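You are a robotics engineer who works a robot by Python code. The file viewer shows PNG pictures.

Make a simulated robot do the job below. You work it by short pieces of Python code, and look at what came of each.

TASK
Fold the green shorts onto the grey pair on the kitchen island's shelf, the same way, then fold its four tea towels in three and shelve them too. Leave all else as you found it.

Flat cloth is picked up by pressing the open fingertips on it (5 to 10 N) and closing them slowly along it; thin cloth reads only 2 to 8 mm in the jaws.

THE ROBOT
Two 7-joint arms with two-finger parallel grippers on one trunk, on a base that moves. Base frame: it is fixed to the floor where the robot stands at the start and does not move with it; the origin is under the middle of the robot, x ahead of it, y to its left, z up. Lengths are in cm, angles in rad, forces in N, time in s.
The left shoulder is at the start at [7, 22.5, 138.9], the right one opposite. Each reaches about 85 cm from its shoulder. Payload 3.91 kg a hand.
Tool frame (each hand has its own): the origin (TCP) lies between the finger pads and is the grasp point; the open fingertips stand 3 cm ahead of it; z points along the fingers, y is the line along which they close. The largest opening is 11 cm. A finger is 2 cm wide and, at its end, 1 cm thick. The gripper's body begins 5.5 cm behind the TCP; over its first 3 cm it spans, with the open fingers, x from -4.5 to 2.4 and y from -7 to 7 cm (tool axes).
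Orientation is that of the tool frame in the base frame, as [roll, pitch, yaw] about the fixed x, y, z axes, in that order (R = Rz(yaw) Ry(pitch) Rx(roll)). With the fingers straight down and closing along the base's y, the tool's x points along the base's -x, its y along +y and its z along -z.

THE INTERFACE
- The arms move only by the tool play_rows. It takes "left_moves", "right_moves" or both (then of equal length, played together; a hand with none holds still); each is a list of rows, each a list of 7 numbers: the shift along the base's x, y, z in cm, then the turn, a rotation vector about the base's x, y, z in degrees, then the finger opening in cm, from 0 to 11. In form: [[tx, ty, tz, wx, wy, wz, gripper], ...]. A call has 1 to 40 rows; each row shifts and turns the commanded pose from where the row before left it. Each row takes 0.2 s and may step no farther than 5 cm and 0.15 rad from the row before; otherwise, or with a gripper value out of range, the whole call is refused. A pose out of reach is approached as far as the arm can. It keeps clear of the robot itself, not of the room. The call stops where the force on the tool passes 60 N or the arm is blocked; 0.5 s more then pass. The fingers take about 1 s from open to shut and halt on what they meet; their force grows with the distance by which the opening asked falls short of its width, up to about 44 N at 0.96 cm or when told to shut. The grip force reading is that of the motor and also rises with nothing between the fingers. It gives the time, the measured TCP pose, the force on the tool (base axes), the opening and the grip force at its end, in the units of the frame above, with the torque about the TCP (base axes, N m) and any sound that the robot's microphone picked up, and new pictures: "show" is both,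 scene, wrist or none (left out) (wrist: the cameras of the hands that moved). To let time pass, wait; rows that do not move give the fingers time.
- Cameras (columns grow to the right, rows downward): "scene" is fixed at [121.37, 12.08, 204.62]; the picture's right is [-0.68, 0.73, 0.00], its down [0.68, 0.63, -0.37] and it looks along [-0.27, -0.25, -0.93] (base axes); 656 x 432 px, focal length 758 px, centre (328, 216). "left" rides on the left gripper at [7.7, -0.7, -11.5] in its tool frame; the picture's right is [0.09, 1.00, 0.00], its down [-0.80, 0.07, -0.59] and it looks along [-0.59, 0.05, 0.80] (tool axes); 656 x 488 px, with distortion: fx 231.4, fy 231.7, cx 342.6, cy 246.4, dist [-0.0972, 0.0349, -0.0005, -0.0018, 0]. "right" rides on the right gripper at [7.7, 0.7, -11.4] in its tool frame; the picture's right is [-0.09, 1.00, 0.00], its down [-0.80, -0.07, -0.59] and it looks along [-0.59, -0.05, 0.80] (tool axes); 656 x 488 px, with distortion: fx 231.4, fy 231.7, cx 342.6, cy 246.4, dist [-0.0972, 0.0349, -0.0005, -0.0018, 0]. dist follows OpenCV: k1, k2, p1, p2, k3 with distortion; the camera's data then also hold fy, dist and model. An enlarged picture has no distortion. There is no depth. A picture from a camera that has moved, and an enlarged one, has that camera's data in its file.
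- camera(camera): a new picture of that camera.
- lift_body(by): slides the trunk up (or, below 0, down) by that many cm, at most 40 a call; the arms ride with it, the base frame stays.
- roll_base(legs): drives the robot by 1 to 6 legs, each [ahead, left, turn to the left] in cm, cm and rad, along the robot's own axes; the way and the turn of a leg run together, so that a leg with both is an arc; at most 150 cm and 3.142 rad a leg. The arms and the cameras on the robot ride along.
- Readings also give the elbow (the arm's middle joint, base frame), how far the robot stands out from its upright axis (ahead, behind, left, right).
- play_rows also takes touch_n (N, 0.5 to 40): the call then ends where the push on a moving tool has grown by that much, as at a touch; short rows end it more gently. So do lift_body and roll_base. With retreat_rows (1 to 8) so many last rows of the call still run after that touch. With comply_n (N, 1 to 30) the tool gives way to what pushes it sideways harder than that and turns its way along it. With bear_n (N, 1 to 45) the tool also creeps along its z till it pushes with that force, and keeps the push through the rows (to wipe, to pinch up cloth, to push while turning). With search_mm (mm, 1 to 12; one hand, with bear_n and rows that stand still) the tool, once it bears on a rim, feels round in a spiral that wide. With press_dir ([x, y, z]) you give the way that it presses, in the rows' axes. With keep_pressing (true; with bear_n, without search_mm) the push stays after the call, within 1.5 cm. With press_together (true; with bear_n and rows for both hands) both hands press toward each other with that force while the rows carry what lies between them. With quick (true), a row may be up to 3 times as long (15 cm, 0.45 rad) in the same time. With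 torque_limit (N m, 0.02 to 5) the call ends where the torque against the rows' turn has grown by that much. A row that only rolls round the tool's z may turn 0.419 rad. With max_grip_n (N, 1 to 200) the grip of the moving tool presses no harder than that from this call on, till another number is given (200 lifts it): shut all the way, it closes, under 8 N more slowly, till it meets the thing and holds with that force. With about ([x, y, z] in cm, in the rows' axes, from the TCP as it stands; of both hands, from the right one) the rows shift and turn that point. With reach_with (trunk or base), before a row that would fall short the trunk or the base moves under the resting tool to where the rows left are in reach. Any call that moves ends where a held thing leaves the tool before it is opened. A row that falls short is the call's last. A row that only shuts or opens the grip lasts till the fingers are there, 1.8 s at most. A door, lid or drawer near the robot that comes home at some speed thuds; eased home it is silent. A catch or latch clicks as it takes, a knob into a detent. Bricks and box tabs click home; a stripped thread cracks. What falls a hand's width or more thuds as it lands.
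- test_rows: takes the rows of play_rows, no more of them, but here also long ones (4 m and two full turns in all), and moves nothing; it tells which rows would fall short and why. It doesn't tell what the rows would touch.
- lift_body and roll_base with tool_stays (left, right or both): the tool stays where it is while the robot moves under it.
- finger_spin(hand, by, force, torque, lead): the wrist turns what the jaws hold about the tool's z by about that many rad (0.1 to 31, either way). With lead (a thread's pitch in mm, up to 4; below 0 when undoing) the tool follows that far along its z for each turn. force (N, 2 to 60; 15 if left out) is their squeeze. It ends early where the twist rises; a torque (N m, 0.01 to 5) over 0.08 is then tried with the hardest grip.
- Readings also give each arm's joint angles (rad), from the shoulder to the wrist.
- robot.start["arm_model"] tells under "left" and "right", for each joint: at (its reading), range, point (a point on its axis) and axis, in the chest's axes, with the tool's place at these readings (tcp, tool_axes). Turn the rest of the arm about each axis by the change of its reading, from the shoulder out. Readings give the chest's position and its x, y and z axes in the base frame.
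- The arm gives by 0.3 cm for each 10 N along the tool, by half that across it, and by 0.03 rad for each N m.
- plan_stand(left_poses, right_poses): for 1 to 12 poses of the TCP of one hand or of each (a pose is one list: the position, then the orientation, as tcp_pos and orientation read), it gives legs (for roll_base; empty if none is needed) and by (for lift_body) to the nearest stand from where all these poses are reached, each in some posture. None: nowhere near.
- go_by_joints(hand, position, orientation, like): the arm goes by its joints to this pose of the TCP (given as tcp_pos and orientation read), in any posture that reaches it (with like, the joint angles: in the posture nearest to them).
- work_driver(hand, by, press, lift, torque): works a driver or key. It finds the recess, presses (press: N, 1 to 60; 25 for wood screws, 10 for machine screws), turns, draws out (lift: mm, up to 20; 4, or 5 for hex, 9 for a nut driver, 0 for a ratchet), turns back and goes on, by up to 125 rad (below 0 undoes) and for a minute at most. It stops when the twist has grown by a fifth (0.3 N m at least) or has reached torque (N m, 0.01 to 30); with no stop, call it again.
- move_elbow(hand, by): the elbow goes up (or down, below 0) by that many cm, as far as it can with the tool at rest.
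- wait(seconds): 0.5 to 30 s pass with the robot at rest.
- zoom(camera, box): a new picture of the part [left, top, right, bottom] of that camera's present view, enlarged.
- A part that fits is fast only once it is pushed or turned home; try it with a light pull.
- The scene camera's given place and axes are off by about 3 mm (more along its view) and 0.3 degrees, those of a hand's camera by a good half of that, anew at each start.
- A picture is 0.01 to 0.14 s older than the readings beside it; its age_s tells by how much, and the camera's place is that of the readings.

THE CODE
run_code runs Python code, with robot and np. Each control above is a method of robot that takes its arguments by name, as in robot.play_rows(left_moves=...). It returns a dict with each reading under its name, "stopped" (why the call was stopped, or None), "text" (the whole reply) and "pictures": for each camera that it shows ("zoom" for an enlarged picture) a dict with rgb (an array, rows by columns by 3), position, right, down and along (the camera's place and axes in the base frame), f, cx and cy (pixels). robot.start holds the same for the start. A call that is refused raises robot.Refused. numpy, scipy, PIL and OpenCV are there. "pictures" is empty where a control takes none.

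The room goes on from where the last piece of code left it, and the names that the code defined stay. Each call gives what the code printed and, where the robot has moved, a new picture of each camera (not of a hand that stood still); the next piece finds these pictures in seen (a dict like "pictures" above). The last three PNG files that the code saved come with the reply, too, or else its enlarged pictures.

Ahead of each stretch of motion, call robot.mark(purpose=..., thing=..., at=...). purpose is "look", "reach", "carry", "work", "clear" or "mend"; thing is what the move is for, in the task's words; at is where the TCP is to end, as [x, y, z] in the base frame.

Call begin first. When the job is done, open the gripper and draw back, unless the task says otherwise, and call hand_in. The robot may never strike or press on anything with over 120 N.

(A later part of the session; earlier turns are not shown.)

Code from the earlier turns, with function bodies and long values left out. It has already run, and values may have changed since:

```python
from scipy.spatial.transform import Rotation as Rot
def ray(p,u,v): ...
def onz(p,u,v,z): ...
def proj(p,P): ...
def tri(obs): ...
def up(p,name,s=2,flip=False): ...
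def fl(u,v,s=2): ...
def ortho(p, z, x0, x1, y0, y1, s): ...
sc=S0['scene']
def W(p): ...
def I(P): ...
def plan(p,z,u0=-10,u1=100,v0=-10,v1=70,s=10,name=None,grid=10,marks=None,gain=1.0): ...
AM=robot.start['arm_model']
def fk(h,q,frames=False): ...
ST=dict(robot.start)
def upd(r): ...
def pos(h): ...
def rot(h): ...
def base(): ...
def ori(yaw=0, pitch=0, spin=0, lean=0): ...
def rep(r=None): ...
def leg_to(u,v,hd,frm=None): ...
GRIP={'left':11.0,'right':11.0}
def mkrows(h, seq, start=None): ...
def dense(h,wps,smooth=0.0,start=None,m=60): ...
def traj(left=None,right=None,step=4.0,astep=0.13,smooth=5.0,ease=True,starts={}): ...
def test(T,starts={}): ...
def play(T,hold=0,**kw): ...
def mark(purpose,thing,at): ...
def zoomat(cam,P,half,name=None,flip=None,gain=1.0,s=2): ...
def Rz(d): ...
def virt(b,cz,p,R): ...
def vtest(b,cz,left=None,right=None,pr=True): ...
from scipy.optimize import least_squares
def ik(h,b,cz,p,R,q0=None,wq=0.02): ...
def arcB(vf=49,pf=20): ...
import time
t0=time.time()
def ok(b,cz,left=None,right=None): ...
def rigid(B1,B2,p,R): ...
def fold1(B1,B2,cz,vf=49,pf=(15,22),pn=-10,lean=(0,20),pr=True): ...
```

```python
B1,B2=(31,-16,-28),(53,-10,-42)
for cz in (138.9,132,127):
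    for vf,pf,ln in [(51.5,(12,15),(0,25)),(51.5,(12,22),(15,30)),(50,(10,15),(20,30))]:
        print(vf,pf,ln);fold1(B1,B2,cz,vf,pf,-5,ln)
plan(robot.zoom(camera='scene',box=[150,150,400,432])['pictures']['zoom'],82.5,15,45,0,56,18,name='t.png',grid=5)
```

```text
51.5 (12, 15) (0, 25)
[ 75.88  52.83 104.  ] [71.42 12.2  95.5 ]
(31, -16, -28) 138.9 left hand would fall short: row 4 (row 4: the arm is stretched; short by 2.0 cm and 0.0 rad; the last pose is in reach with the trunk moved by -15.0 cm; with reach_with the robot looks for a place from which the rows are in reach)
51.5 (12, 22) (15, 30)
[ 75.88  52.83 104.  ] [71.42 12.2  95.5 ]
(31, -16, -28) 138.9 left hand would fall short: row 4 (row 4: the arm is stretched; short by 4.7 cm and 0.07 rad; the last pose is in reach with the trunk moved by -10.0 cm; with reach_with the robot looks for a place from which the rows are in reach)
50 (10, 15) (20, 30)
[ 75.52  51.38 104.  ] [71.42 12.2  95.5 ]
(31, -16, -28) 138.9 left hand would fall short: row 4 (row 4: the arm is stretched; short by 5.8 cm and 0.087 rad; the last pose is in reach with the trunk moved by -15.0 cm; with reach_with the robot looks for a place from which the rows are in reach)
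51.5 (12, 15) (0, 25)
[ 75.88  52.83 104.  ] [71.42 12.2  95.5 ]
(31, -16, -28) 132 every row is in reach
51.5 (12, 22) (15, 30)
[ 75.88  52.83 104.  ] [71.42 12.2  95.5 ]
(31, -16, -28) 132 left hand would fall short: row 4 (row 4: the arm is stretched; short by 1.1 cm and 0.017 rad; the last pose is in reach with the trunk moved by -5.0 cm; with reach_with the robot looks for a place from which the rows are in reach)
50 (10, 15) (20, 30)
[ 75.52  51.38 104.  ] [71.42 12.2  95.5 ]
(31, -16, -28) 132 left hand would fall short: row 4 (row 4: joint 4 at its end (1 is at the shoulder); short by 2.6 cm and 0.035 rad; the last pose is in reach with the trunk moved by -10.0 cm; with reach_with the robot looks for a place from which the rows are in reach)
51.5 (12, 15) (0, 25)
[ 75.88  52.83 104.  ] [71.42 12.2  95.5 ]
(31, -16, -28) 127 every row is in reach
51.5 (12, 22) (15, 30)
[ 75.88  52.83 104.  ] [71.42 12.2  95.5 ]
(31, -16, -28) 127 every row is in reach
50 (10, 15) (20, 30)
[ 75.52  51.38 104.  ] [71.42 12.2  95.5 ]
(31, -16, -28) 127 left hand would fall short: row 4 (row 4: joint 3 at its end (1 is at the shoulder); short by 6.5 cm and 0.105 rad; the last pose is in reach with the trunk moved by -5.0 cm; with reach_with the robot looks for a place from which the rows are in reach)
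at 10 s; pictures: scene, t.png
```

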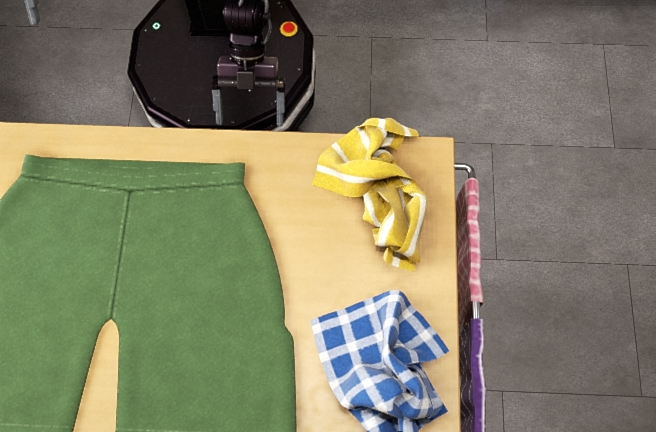

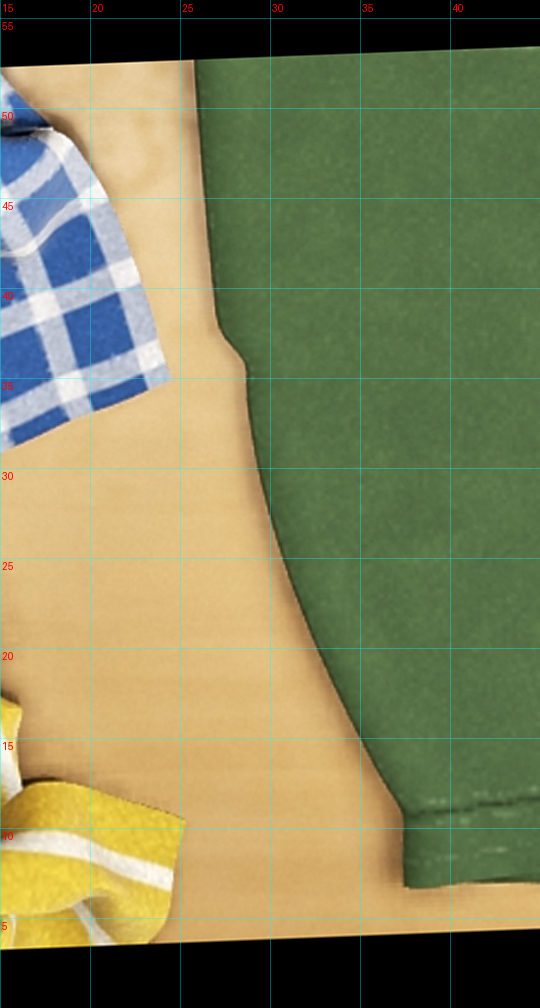

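```python
B1,B2=(31,-16,-28),(53,-10,-42);CZ=128.5
OL=ori(3,12);OR=ori(8,-5)
pl,Rl=virt(B1,CZ,[27.4,51,96],OL);pr_,Rr=virt(B1,CZ,[38.8,10.5,96],OR)
print(pl,pr_)
T=traj(left=[([33,-13,93],ori(12,25),9),(pl,Rl,5.5)],right=[([64,-18,106],ori(15,12),8),(pr_,Rr,5.5)],step=4.5,smooth=12)
test(T)
mark('reach','green shorts',[27.4,51,96])
r=play(T);rep(r)
r=upd(robot.lift_body(by=CZ-ST['chest position'][2]));rep(r)
r=upd(robot.roll_base(legs=[leg_to(*B1)]));rep(r)
```

```text
[ 20.22   3.32 106.37] [ 49.39 -26.99 106.37]
TEST every row is in reach
stopped: None
left [ 20.2    3.33 106.4 ] z [-0.1   0.18 -0.98] y [-0.86 -0.52 -0.  ] F [0.19 0.23 2.6 ] w 5.5 g 0.1 elb [ 28.63 -33.46 112.4 ] q [0.407, 0.112, 0.202, 1.574, -0.173, -1.798, 0.476]
right [ 49.34 -26.93 106.36] z [ 0.05 -0.06 -1.  ] y [-0.81 -0.59 -0.  ] F [-0.23  0.19 -0.7 ] w 5.39 g 0.0 elb [ 73.73 -17.14 142.6 ] q [1.712, -0.058, -1.88, 1.957, -1.244, 0.091, 2.943]
base [ 55.03 -54.04   0.18] chest z 138.91 t 14.4
stopped: None
left [20.19  3.35 96.02] z [-0.1   0.18 -0.98] y [-0.86 -0.52 -0.  ] F [-0.23 -0.73  0.9 ] w 5.5 g 0.0 elb [ 28.55 -33.39 102.  ] q [0.407, 0.115, 0.199, 1.571, -0.159, -1.796, 0.466]
right [ 49.38 -26.97  95.99] z [ 0.05 -0.06 -1.  ] y [-0.81 -0.59 -0.  ] F [-0.28 -0.02  0.6 ] w 5.39 g 0.0 elb [ 73.73 -17.14 132.2 ] q [1.714, -0.056, -1.88, 1.957, -1.244, 0.091, 2.943]
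base [ 55.03 -54.04   0.18] chest z 128.53 t 16.3
stopped: None
left [26.72 50.93 95.97] z [-0.01  0.2  -0.98] y [-1.   -0.05 -0.  ] F [-0.11 -0.43  1.  ] w 5.5 g 0.0 elb [ 16.84  14.48 102.  ] q [0.407, 0.115, 0.199, 1.573, -0.159, -1.796, 0.466]
right [38.27 10.46 95.92] z [ 0.02 -0.08 -1.  ] y [-0.99 -0.14 -0.  ] F [-0.3   0.26 -0.6 ] w 5.39 g 0.1 elb [ 64.4    7.66 132.2 ] q [1.712, -0.056, -1.881, 1.957, -1.244, 0.091, 2.943]
base [ 30.76 -16.17 -27.67] chest z 128.52 t 19.6
at 20 s; pictures: scene, right, left
```

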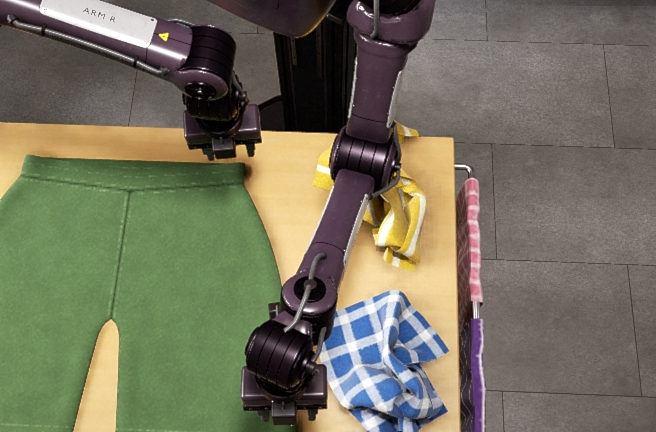

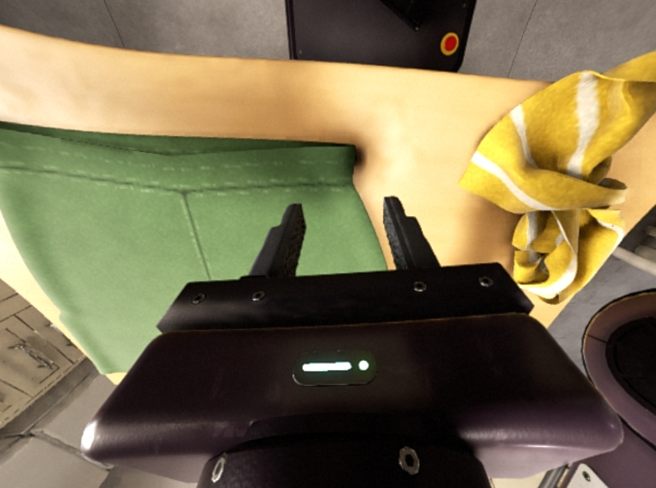

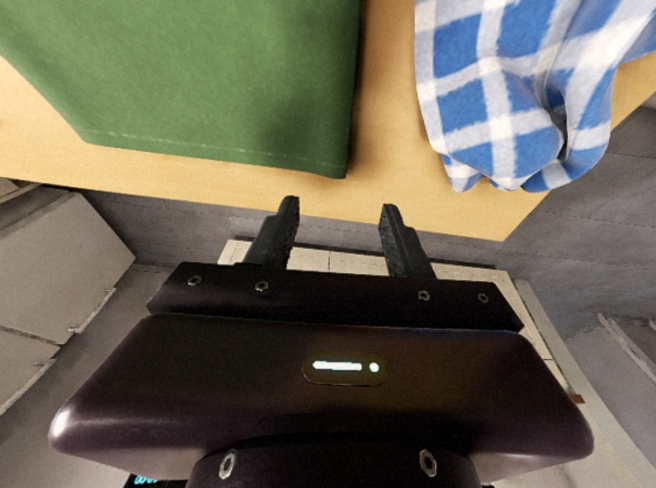

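```python
S4=dict(seen)
print('waist corner',tri([(sc,245,163),(S4['right'],355,145)]))
X,e=tri([(sc,313.5,184),(S4['right'],459,183)]);print('yellow corner',I(X),e)
print('far corner',I(onz(S4['left'],504,240,82)),'hem corner',I(onz(S4['left'],346,178,83)))
plan(S4['left'],82.3,-5,60,25,66,16,name='a.png',grid=5,marks=[(27.4,51)])
plan(S4['right'],82.3,0,65,-8,33,16,name='b.png',grid=5,marks=[(38.8,10.5)])
plan(S4['left'],0,-60,160,40,200,4,name='c.png',grid=20)
```

```text
waist corner (array([ 88.2 , -38.65,  82.91]), [0.01, 0.01])
yellow corner [25.03 10.3  82.17] [0.05, 0.05]
far corner [ 0.61 61.89 82.  ] hem corner [25.96 54.92 83.  ]
at 20 s; pictures: a.png, b.png, c.png
```

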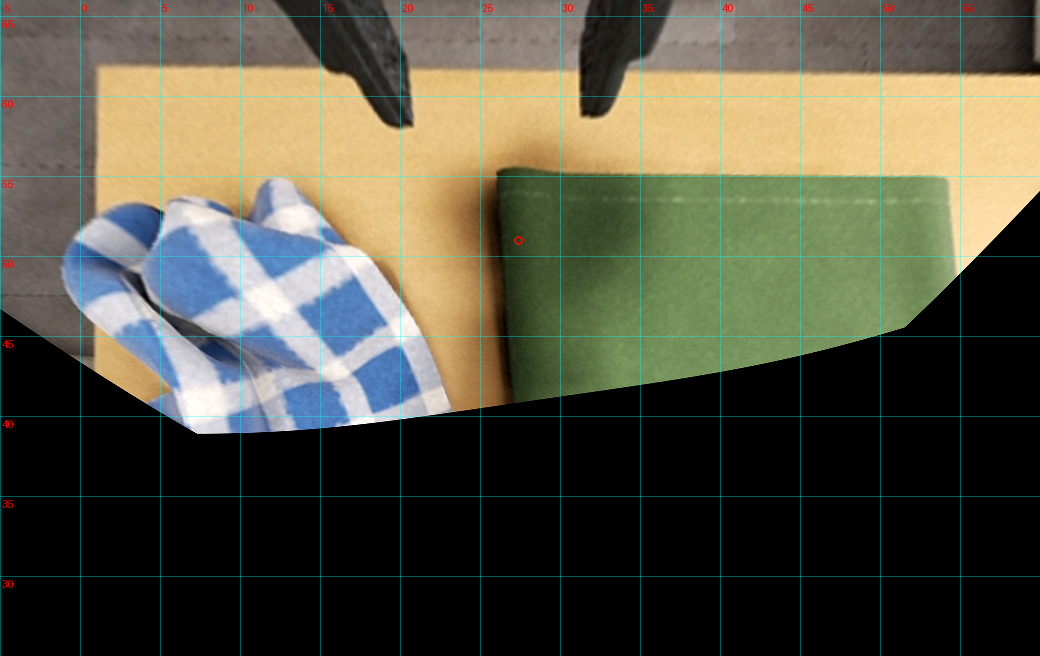

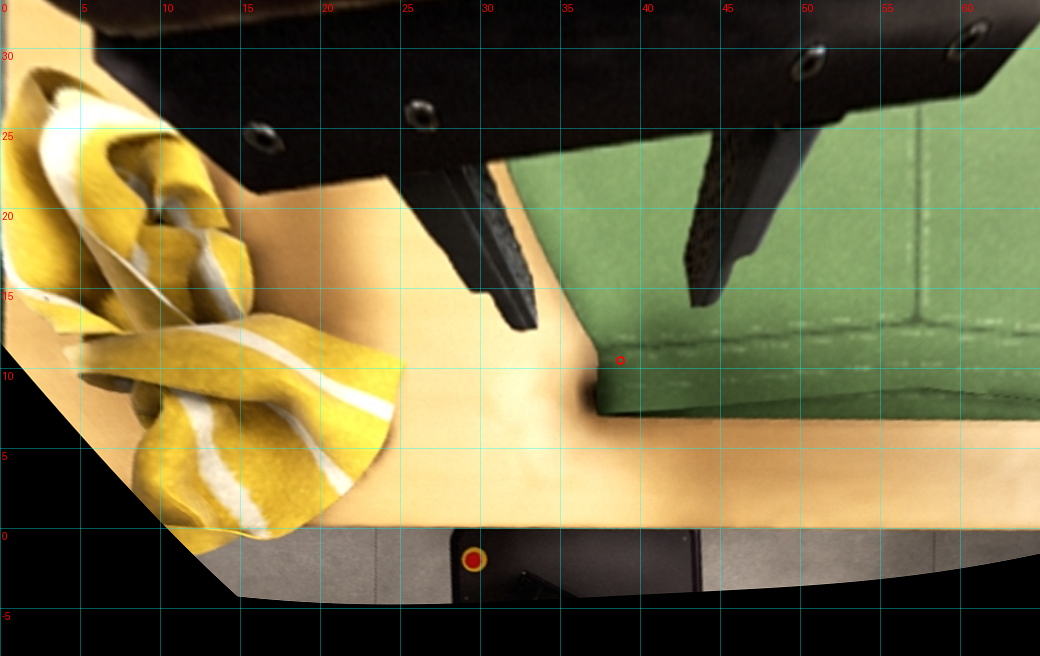

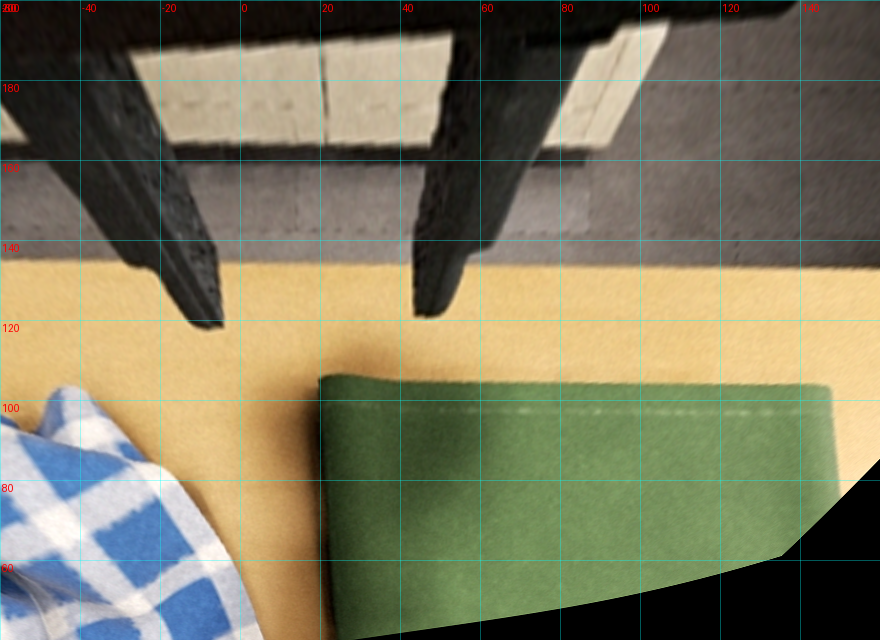

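```python
def still(hs,gs):
    return {h:[(pos(h),rot(h),g) for g in gs] for h in hs}
def pinch(hs,w,n=7,pre=3,dw=0.6,**kw):
    gs=[w]*pre+list(np.arange(w-dw,0.7,-dw))+[0,0]
    rows=[[0,0,0,0,0,0,float(g)] for g in gs]
    r=upd(robot.play_rows(**{h+'_moves':rows for h in hs},bear_n=n,press_dir=[0,0,-1],**kw))
    for h in hs: GRIP[h]=0
    return r
T=traj(left=[([27.7,51,86.2],OL,5.5)],right=[([39.0,10.2,86.2],OR,5.5)],step=3.5)
test(T)
mark('reach','green shorts',[27.7,51,85])
r=play(T);rep(r)
r=pinch(['left','right'],5.5,show='wrist');print(r['text']);rep(r)
```

```text
TEST every row is in reach
stopped: None
left [27.69 51.02 86.17] z [-0.01  0.2  -0.98] y [-1.   -0.06 -0.  ] F [-0.34  0.68  1.3 ] w 5.5 g 0.0 elb [ 15.68  12.97 101.2 ] q [0.337, 0.131, 0.138, 1.382, -0.129, -1.538, 0.503]
right [39.04 10.19 86.22] z [ 0.02 -0.08 -1.  ] y [-0.99 -0.14 -0.  ] F [-1.26  0.68  0.8 ] w 5.39 g 0.1 elb [ 63.96   7.91 125.2 ] q [1.487, -0.077, -2.054, 1.798, -1.154, -0.112, 2.808]
base [ 30.75 -16.16 -27.67] chest z 128.58 t 20.9
clock: 24.7
left_tcp_pos: [115.48, -2.82, 85.47]
left_orientation: [3.14, 0.215, -2.379]
left_ft_force: [0.2, 0.4, 7.3]
left_mean force: [-0.35, -0.07, 4.17]
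left_moment: [0.12, 0.11, -0.13]
left_grip_width: 0.41
left_grip_force: 31.0
left_joint angles: [0.333, 0.138, 0.12, 1.365, -0.12, -1.511, 0.511]
left_elbow: [78.6, -18.1, 101.2]
right_tcp_pos: [91.87, -37.82, 85.54]
right_orientation: [3.138, -0.08, -2.297]
right_ft_force: [2.5, 1.0, 7.2]
right_mean force: [1.26, 0.45, 5.52]
right_moment: [0.03, -0.06, 0.14]
right_grip_width: 0.46
right_grip_force: 27.4
right_joint angles: [1.47, -0.073, -2.063, 1.778, -1.14, -0.122, 2.786]
right_elbow: [106.1, -58.4, 124.71]
left joints allow a turn about the tool's z of: [5.236, -4.189]
right joints allow a turn about the tool's z of: [0.349, -2.443]
trunk travel left (down, up): [-78.0, 16.0]
robot x, y, heading: [66.33, -48.68, 0.224]
stands out: [62.0, 26.0, 39.0, 28.0]
chest position: [66.78, -48.25, 128.58]
chest axes: [[0.9752, 0.2215, -0.0032], [-0.2215, 0.9752, -0.0008], [0.0029, 0.0014, 1.0]]
stopped: None
left [27.8  50.99 85.47] z [-0.01  0.21 -0.98] y [-1.   -0.06  0.  ] F [-0.17  0.41  7.3 ] w 0.41 g 31.0 elb [ 15.47  13.03 101.2 ] q [0.333, 0.138, 0.12, 1.365, -0.12, -1.511, 0.511]
right [39.08 10.31 85.54] z [ 0.01 -0.08 -1.  ] y [-0.99 -0.14  0.  ] F [0.86 2.55 7.2 ] w 0.46 g 27.4 elb [ 63.97   7.77 124.71] q [1.47, -0.073, -2.063, 1.778, -1.14, -0.122, 2.786]
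base [ 30.75 -16.16 -27.67] chest z 128.58 t 24.7
at 25 s; pictures: scene, right, left
```

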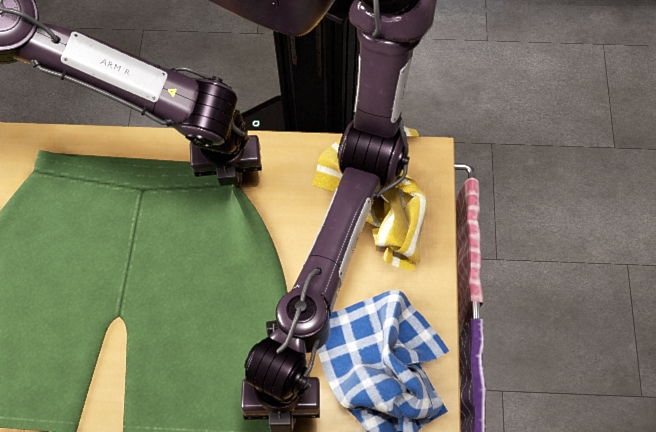

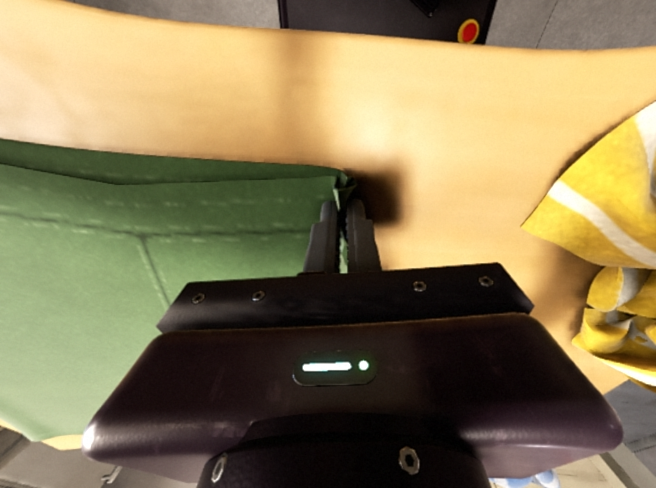

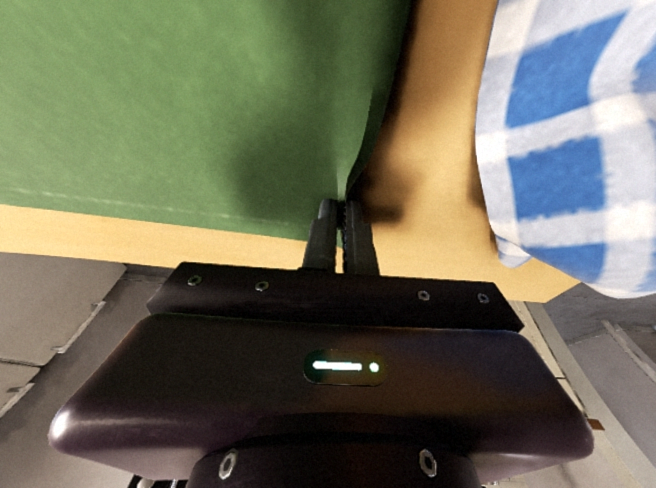

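```python
def scz(u0,u1,v0,v1,z=82.3,name='t.png',s=None,grid=5,marks=None):
    uv=proj(sc,W([[u0,v0,z],[u0,v1,z],[u1,v0,z],[u1,v1,z]]))
    box=[int(max(0,uv[:,0].min())),int(max(0,uv[:,1].min())),int(min(656,uv[:,0].max()+1)),int(min(432,uv[:,1].max()+1))]
    Z=robot.zoom(camera='scene',box=box)['pictures']['zoom']
    s=s or min(1200/(u1-u0),1000/(v1-v0))
    plan(Z,z,u0,u1,v0,v1,s,name=name,grid=grid,marks=marks);return Z
scz(20,85,0,56)
def gripzoom(h,name,half=70,gain=1.4):
    z=robot.zoom(camera=h,box=[int(342-half),int(195-half*.744),int(342+half),int(195+half*.744)])['pictures']['zoom']
    up({'rgb':(255*(z['rgb']/255.)**(1/gain)).astype(np.uint8)},name,1.3,True);return z
gripzoom('left','a.png');gripzoom('right','b.png');
```

```text
at 25 s; pictures: t.png, a.png, b.png
```

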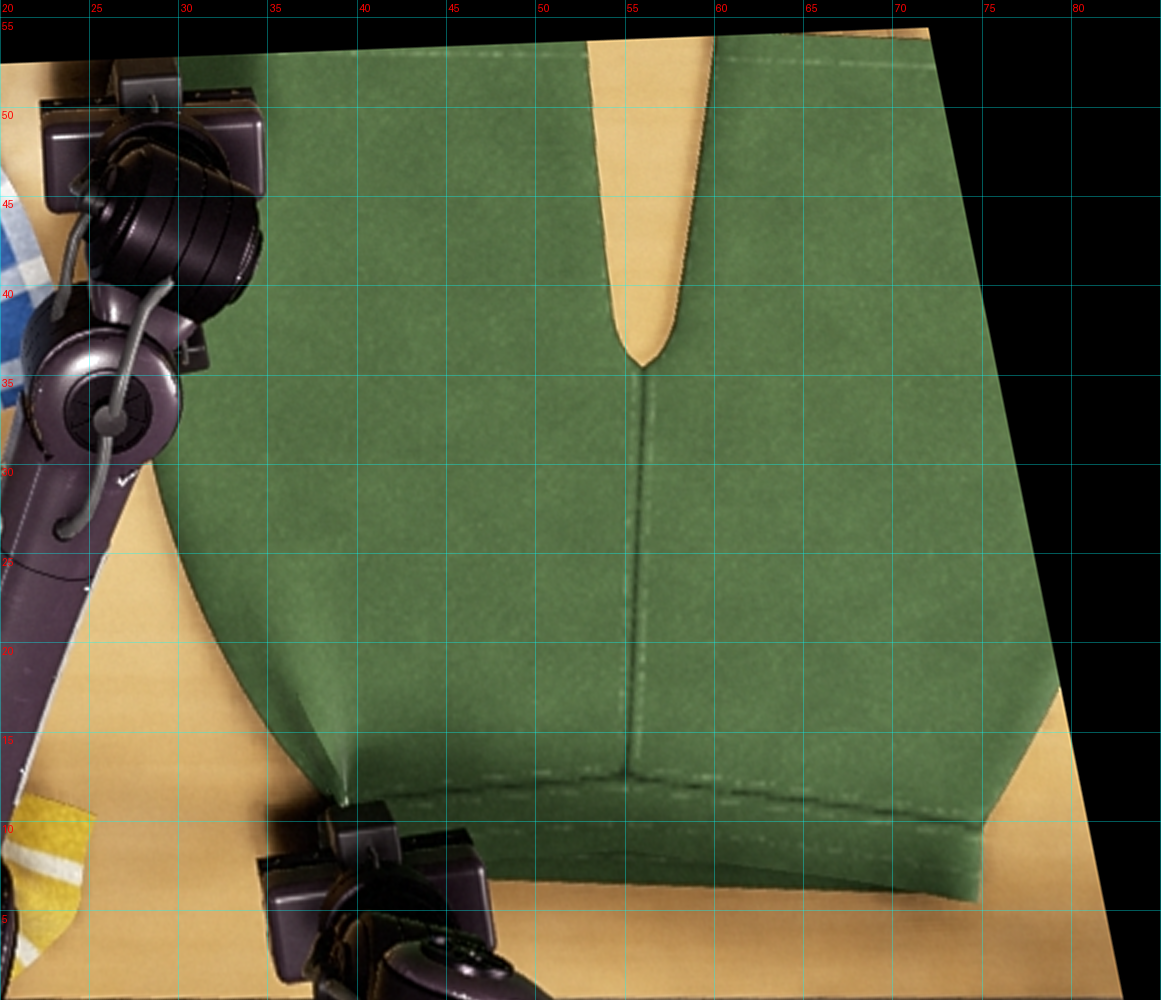

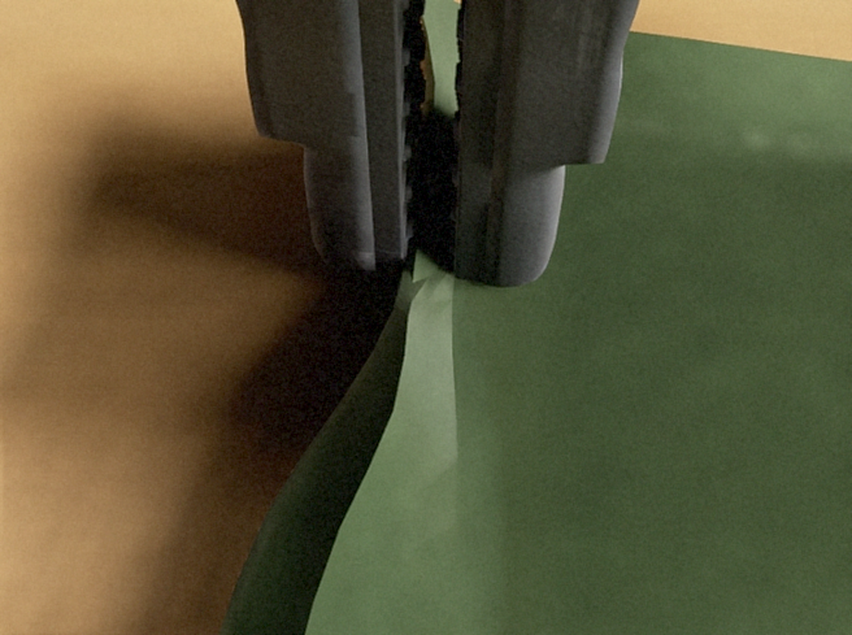

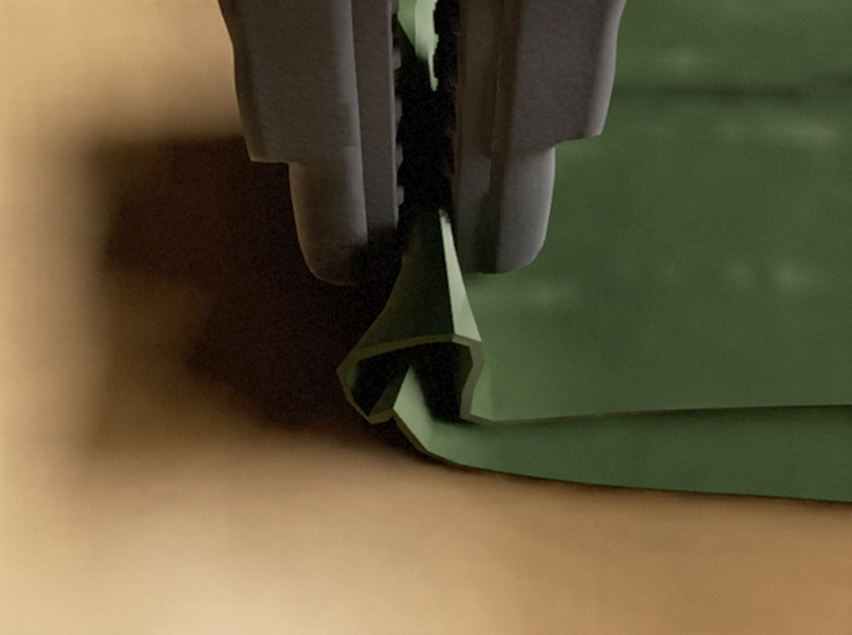

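```python
B1=tuple(base());B2=(51,-12,-40);CZ=ST['chest position'][2]
L1=[([30.5,50.8,94],ori(3,13)),([38.5,49.5,103.5],ori(4,16,0,5))]
R1=[([39.8,10,89],ori(7,-5)),([42.5,9,93],ori(4,-5,0,8))]
l2=rigid(B1,B2,*L1[-1]);r2=rigid(B1,B2,*R1[-1]);print(l2[0],r2[0])
L2=[([81.5,49,95],ori(-7,22,0,12)),([85.8,48,86.3],ori(-7,24,0,17))]
R2=[([70.5,9.6,90],ori(-9,-3,0,20)),([72.2,9.2,86.3],ori(-9,-3,0,30))]
bk=lambda w:[rigid(B2,B1,*x) for x in w]
T=traj(left=L1+bk(L2),right=R1+bk(R2),step=3);print(len(T['left']));r=test(T)
```

```text
[ 72.6   50.49 103.5 ] [67.85 10.07 93.  ]
15
TEST every row is in reach
at 25 s; pictures: scene
```

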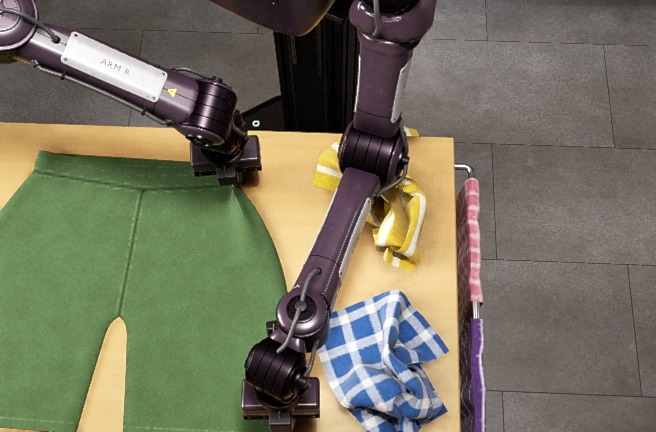

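```python
mark('work','green shorts: fold leg onto leg',[85.8,48,86.3])
r=play(traj(left=L1,right=R1,step=2.5));rep(r)
```

```text
stopped: None
left [ 38.41  49.49 103.24] z [-0.11  0.26 -0.96] y [-0.99 -0.09  0.09] F [-1.33 -1.1   0.2 ] w 0.4 g 30.8 elb [ 19.66  19.17 105.5 ] q [0.627, 0.131, -0.194, 1.504, -0.051, -1.939, 0.707]
right [42.51  8.89 92.73] z [-0.13 -0.1  -0.99] y [-0.99 -0.06  0.14] F [-0.76  2.49 -1.  ] w 0.46 g 27.6 elb [ 71.72   3.91 128.4 ] q [1.592, 0.22, -1.934, 2.054, -1.141, -0.023, 2.82]
base [ 30.75 -16.16 -27.67] chest z 128.49 t 27.1
at 27 s; pictures: scene, right, left
```

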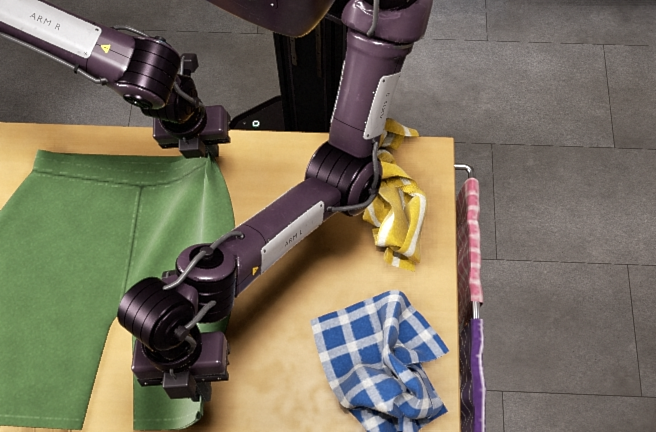

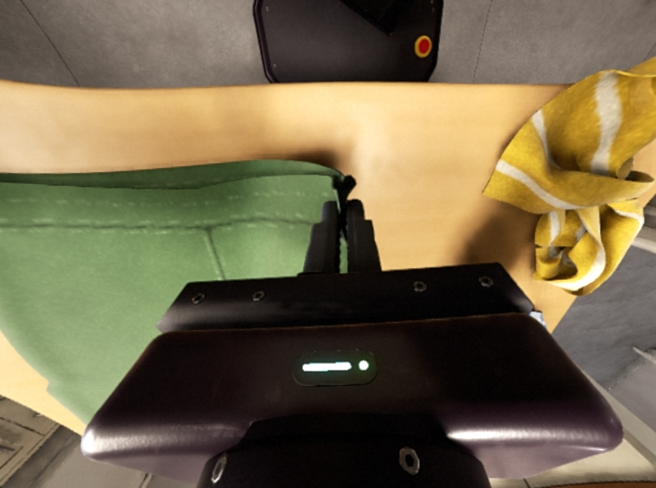

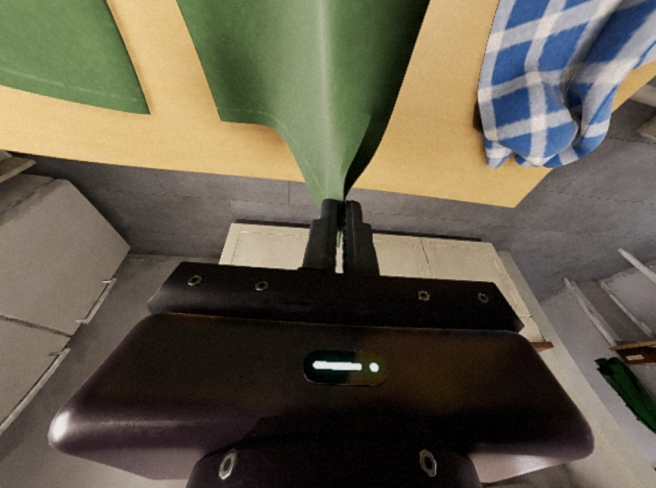

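```python
scz(20,85,0,56);
```

```text
at 27 s; pictures: t.png
```

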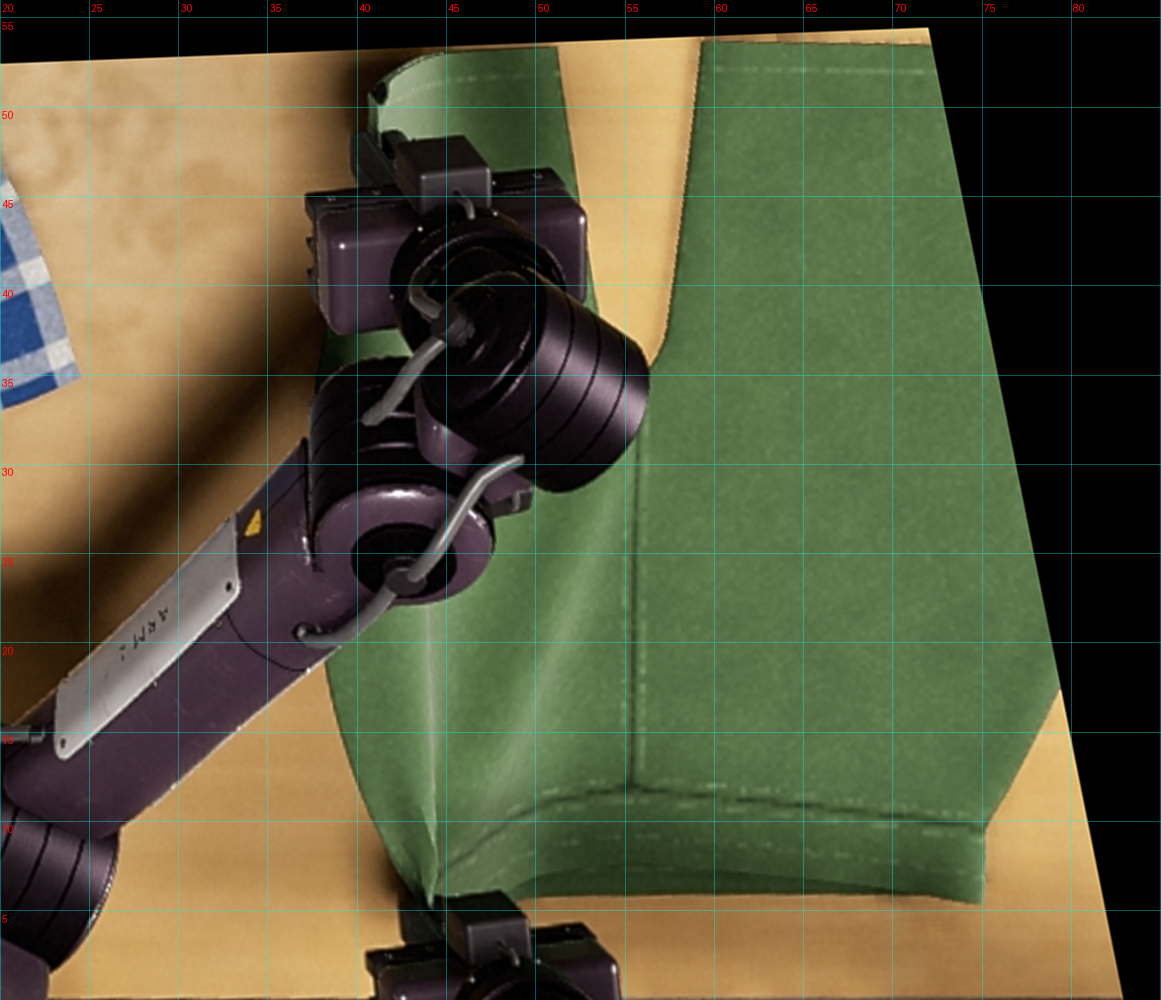

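```python
r=upd(robot.roll_base(legs=[leg_to(*B2)]));rep(r)
```

```text
stopped: None
left [ 72.72  50.2  103.18] z [-0.05  0.28 -0.96] y [-0.99  0.12  0.08] F [ 0.29 -1.82 -0.8 ] w 0.4 g 30.7 elb [ 47.89  24.66 105.5 ] q [0.627, 0.129, -0.194, 1.503, -0.049, -1.939, 0.71]
right [67.98  9.68 92.7 ] z [-0.15 -0.07 -0.99] y [-0.98  0.16  0.14] F [0.14 0.01 0.6 ] w 0.46 g 27.2 elb [ 95.41  -1.46 128.4 ] q [1.592, 0.22, -1.934, 2.054, -1.141, -0.023, 2.819]
base [ 51.   -12.04 -40.04] chest z 128.49 t 29.5
at 30 s; pictures: scene, right, left
```

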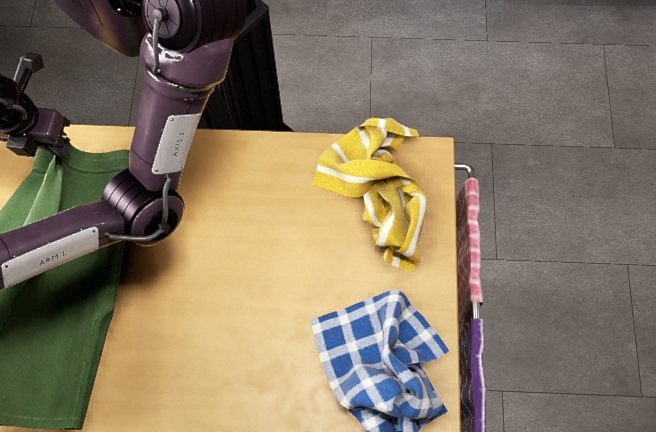

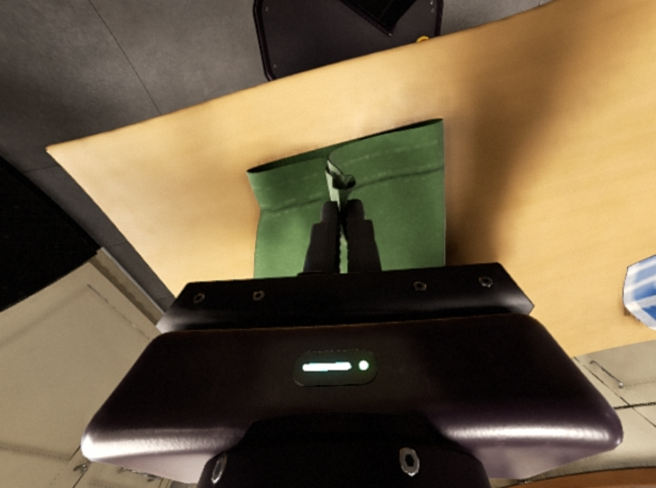

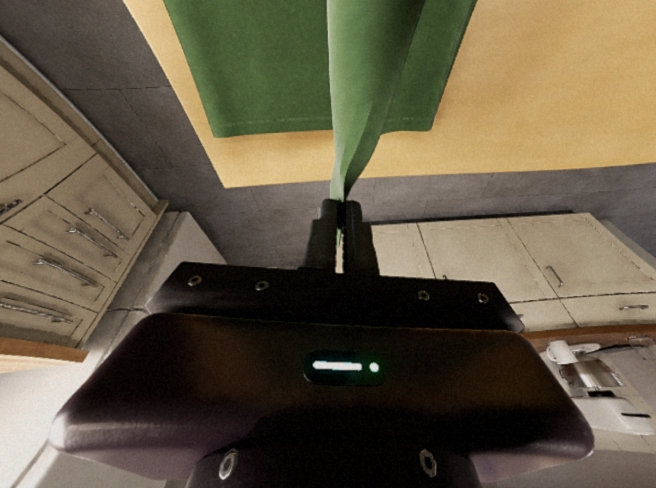

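```python
S5=dict(seen)
scz(45,85,0,56)
plan(S5['left'],82.5,50,95,30,66,20,name='a.png',grid=5)
plan(S5['right'],82.5,45,95,-3,25,20,name='b.png',grid=5)
```

```text
at 30 s; pictures: t.png, a.png, b.png
```

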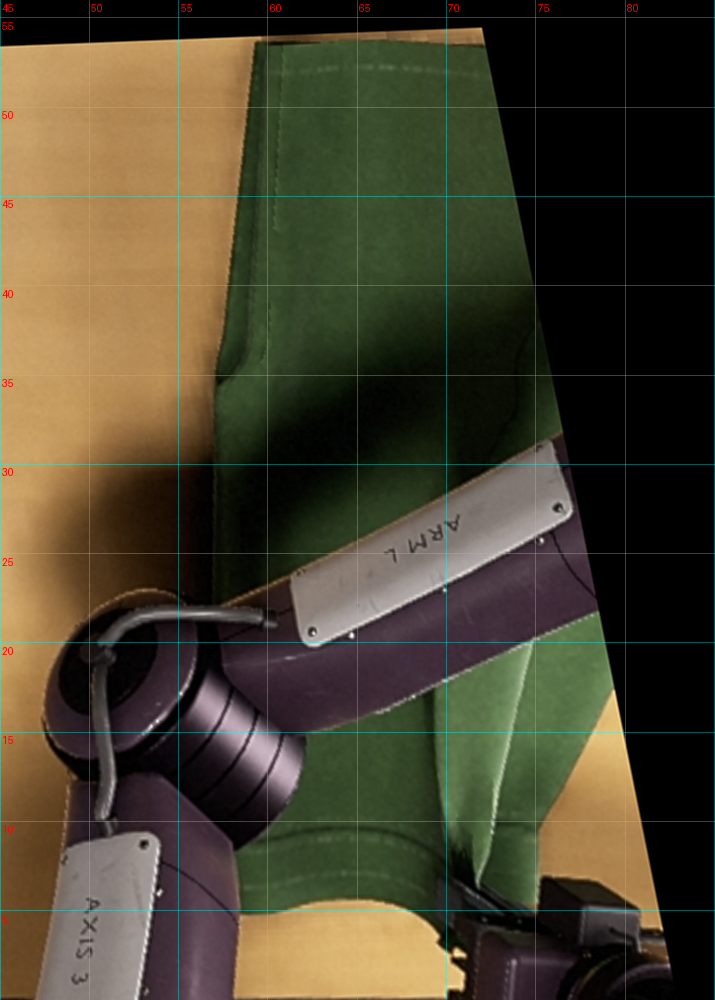

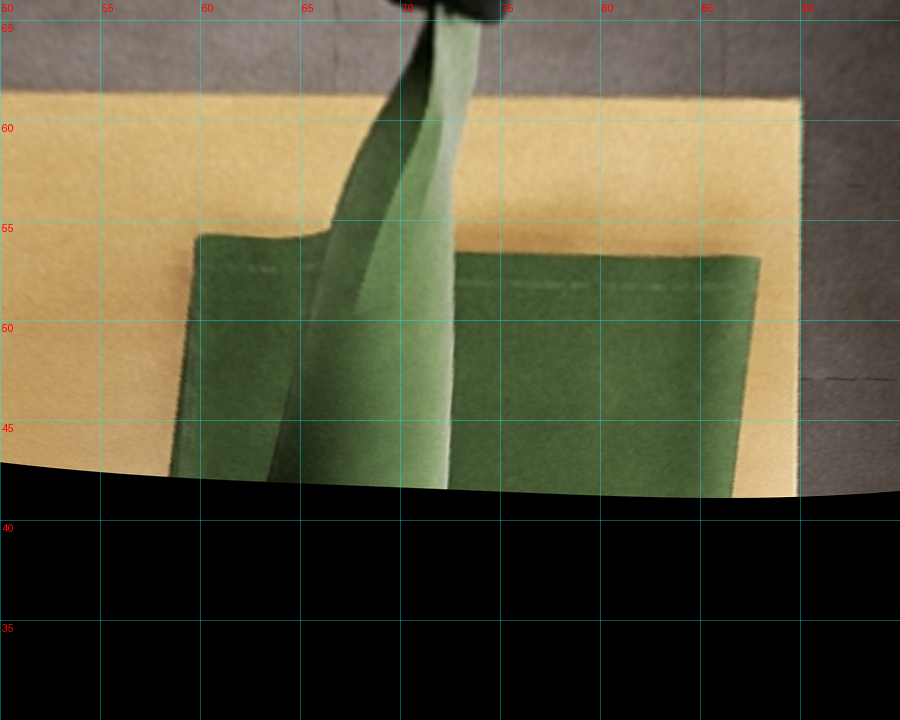

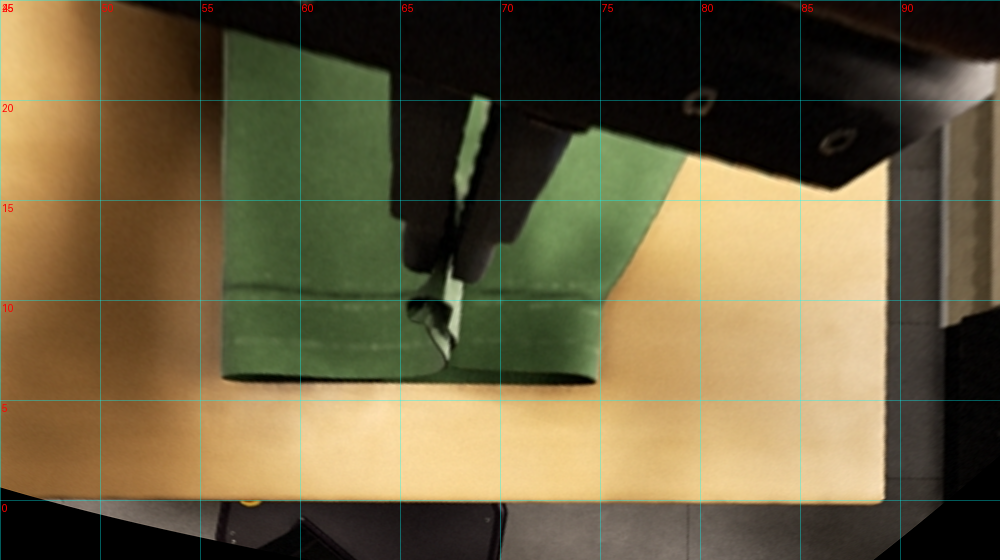

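```python
L2=[([81.5,49.3,95],ori(-7,22,0,12)),([85.8,48.6,86.5],ori(-7,24,0,17))]
R2=[([70.6,9.3,90],ori(-9,-3,0,20)),([72.6,9.0,86.6],ori(-9,-3,0,30))]
T=traj(left=L2,right=R2,step=2.5);test(T)
r=play(T);rep(r)
```

```text
TEST left hand would fall short: row 10 (row 10: the arm is stretched; short by 0.3 cm and 0.0 rad; the last pose is in reach with the trunk moved by -5.0 cm; with reach_with the robot looks for a place from which the rows are in reach)
stopped: None
left [85.97 48.66 86.68] z [-0.24  0.42 -0.88] y [-0.96  0.    0.27] F [-1.73 -1.41  0.7 ] w 0.4 g 31.1 elb [ 61.44  22.82 116.6 ] q [1.094, -0.23, -0.682, 0.168, 0.002, -1.29, 1.152]
right [72.51  9.   86.64] z [-0.5   0.04 -0.87] y [-0.85  0.16  0.5 ] F [ 0.54  0.33 -0.2 ] w 0.46 g 27.0 elb [100.94 -12.24 123.2 ] q [1.396, 0.616, -2.033, 1.955, -0.773, 0.082, 2.29]
base [ 50.99 -12.04 -39.93] chest z 128.45 t 33.7
at 34 s; pictures: scene, right, left
```

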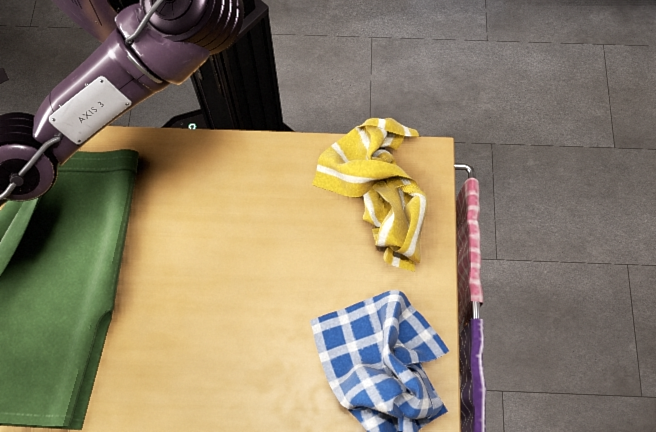

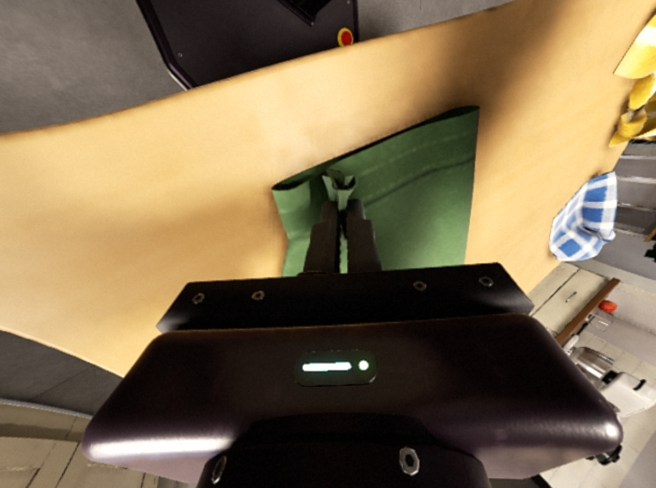

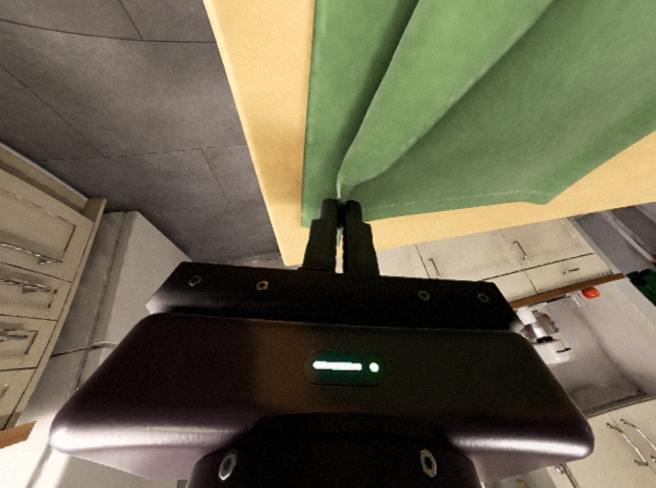

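```python
S6=dict(seen)
scz(50,85,0,56)
up(S6['left'],'a.png',1.8,True)
gripzoom('right','b.png',110);
```

```text
at 34 s; pictures: t.png, a.png, b.png
```

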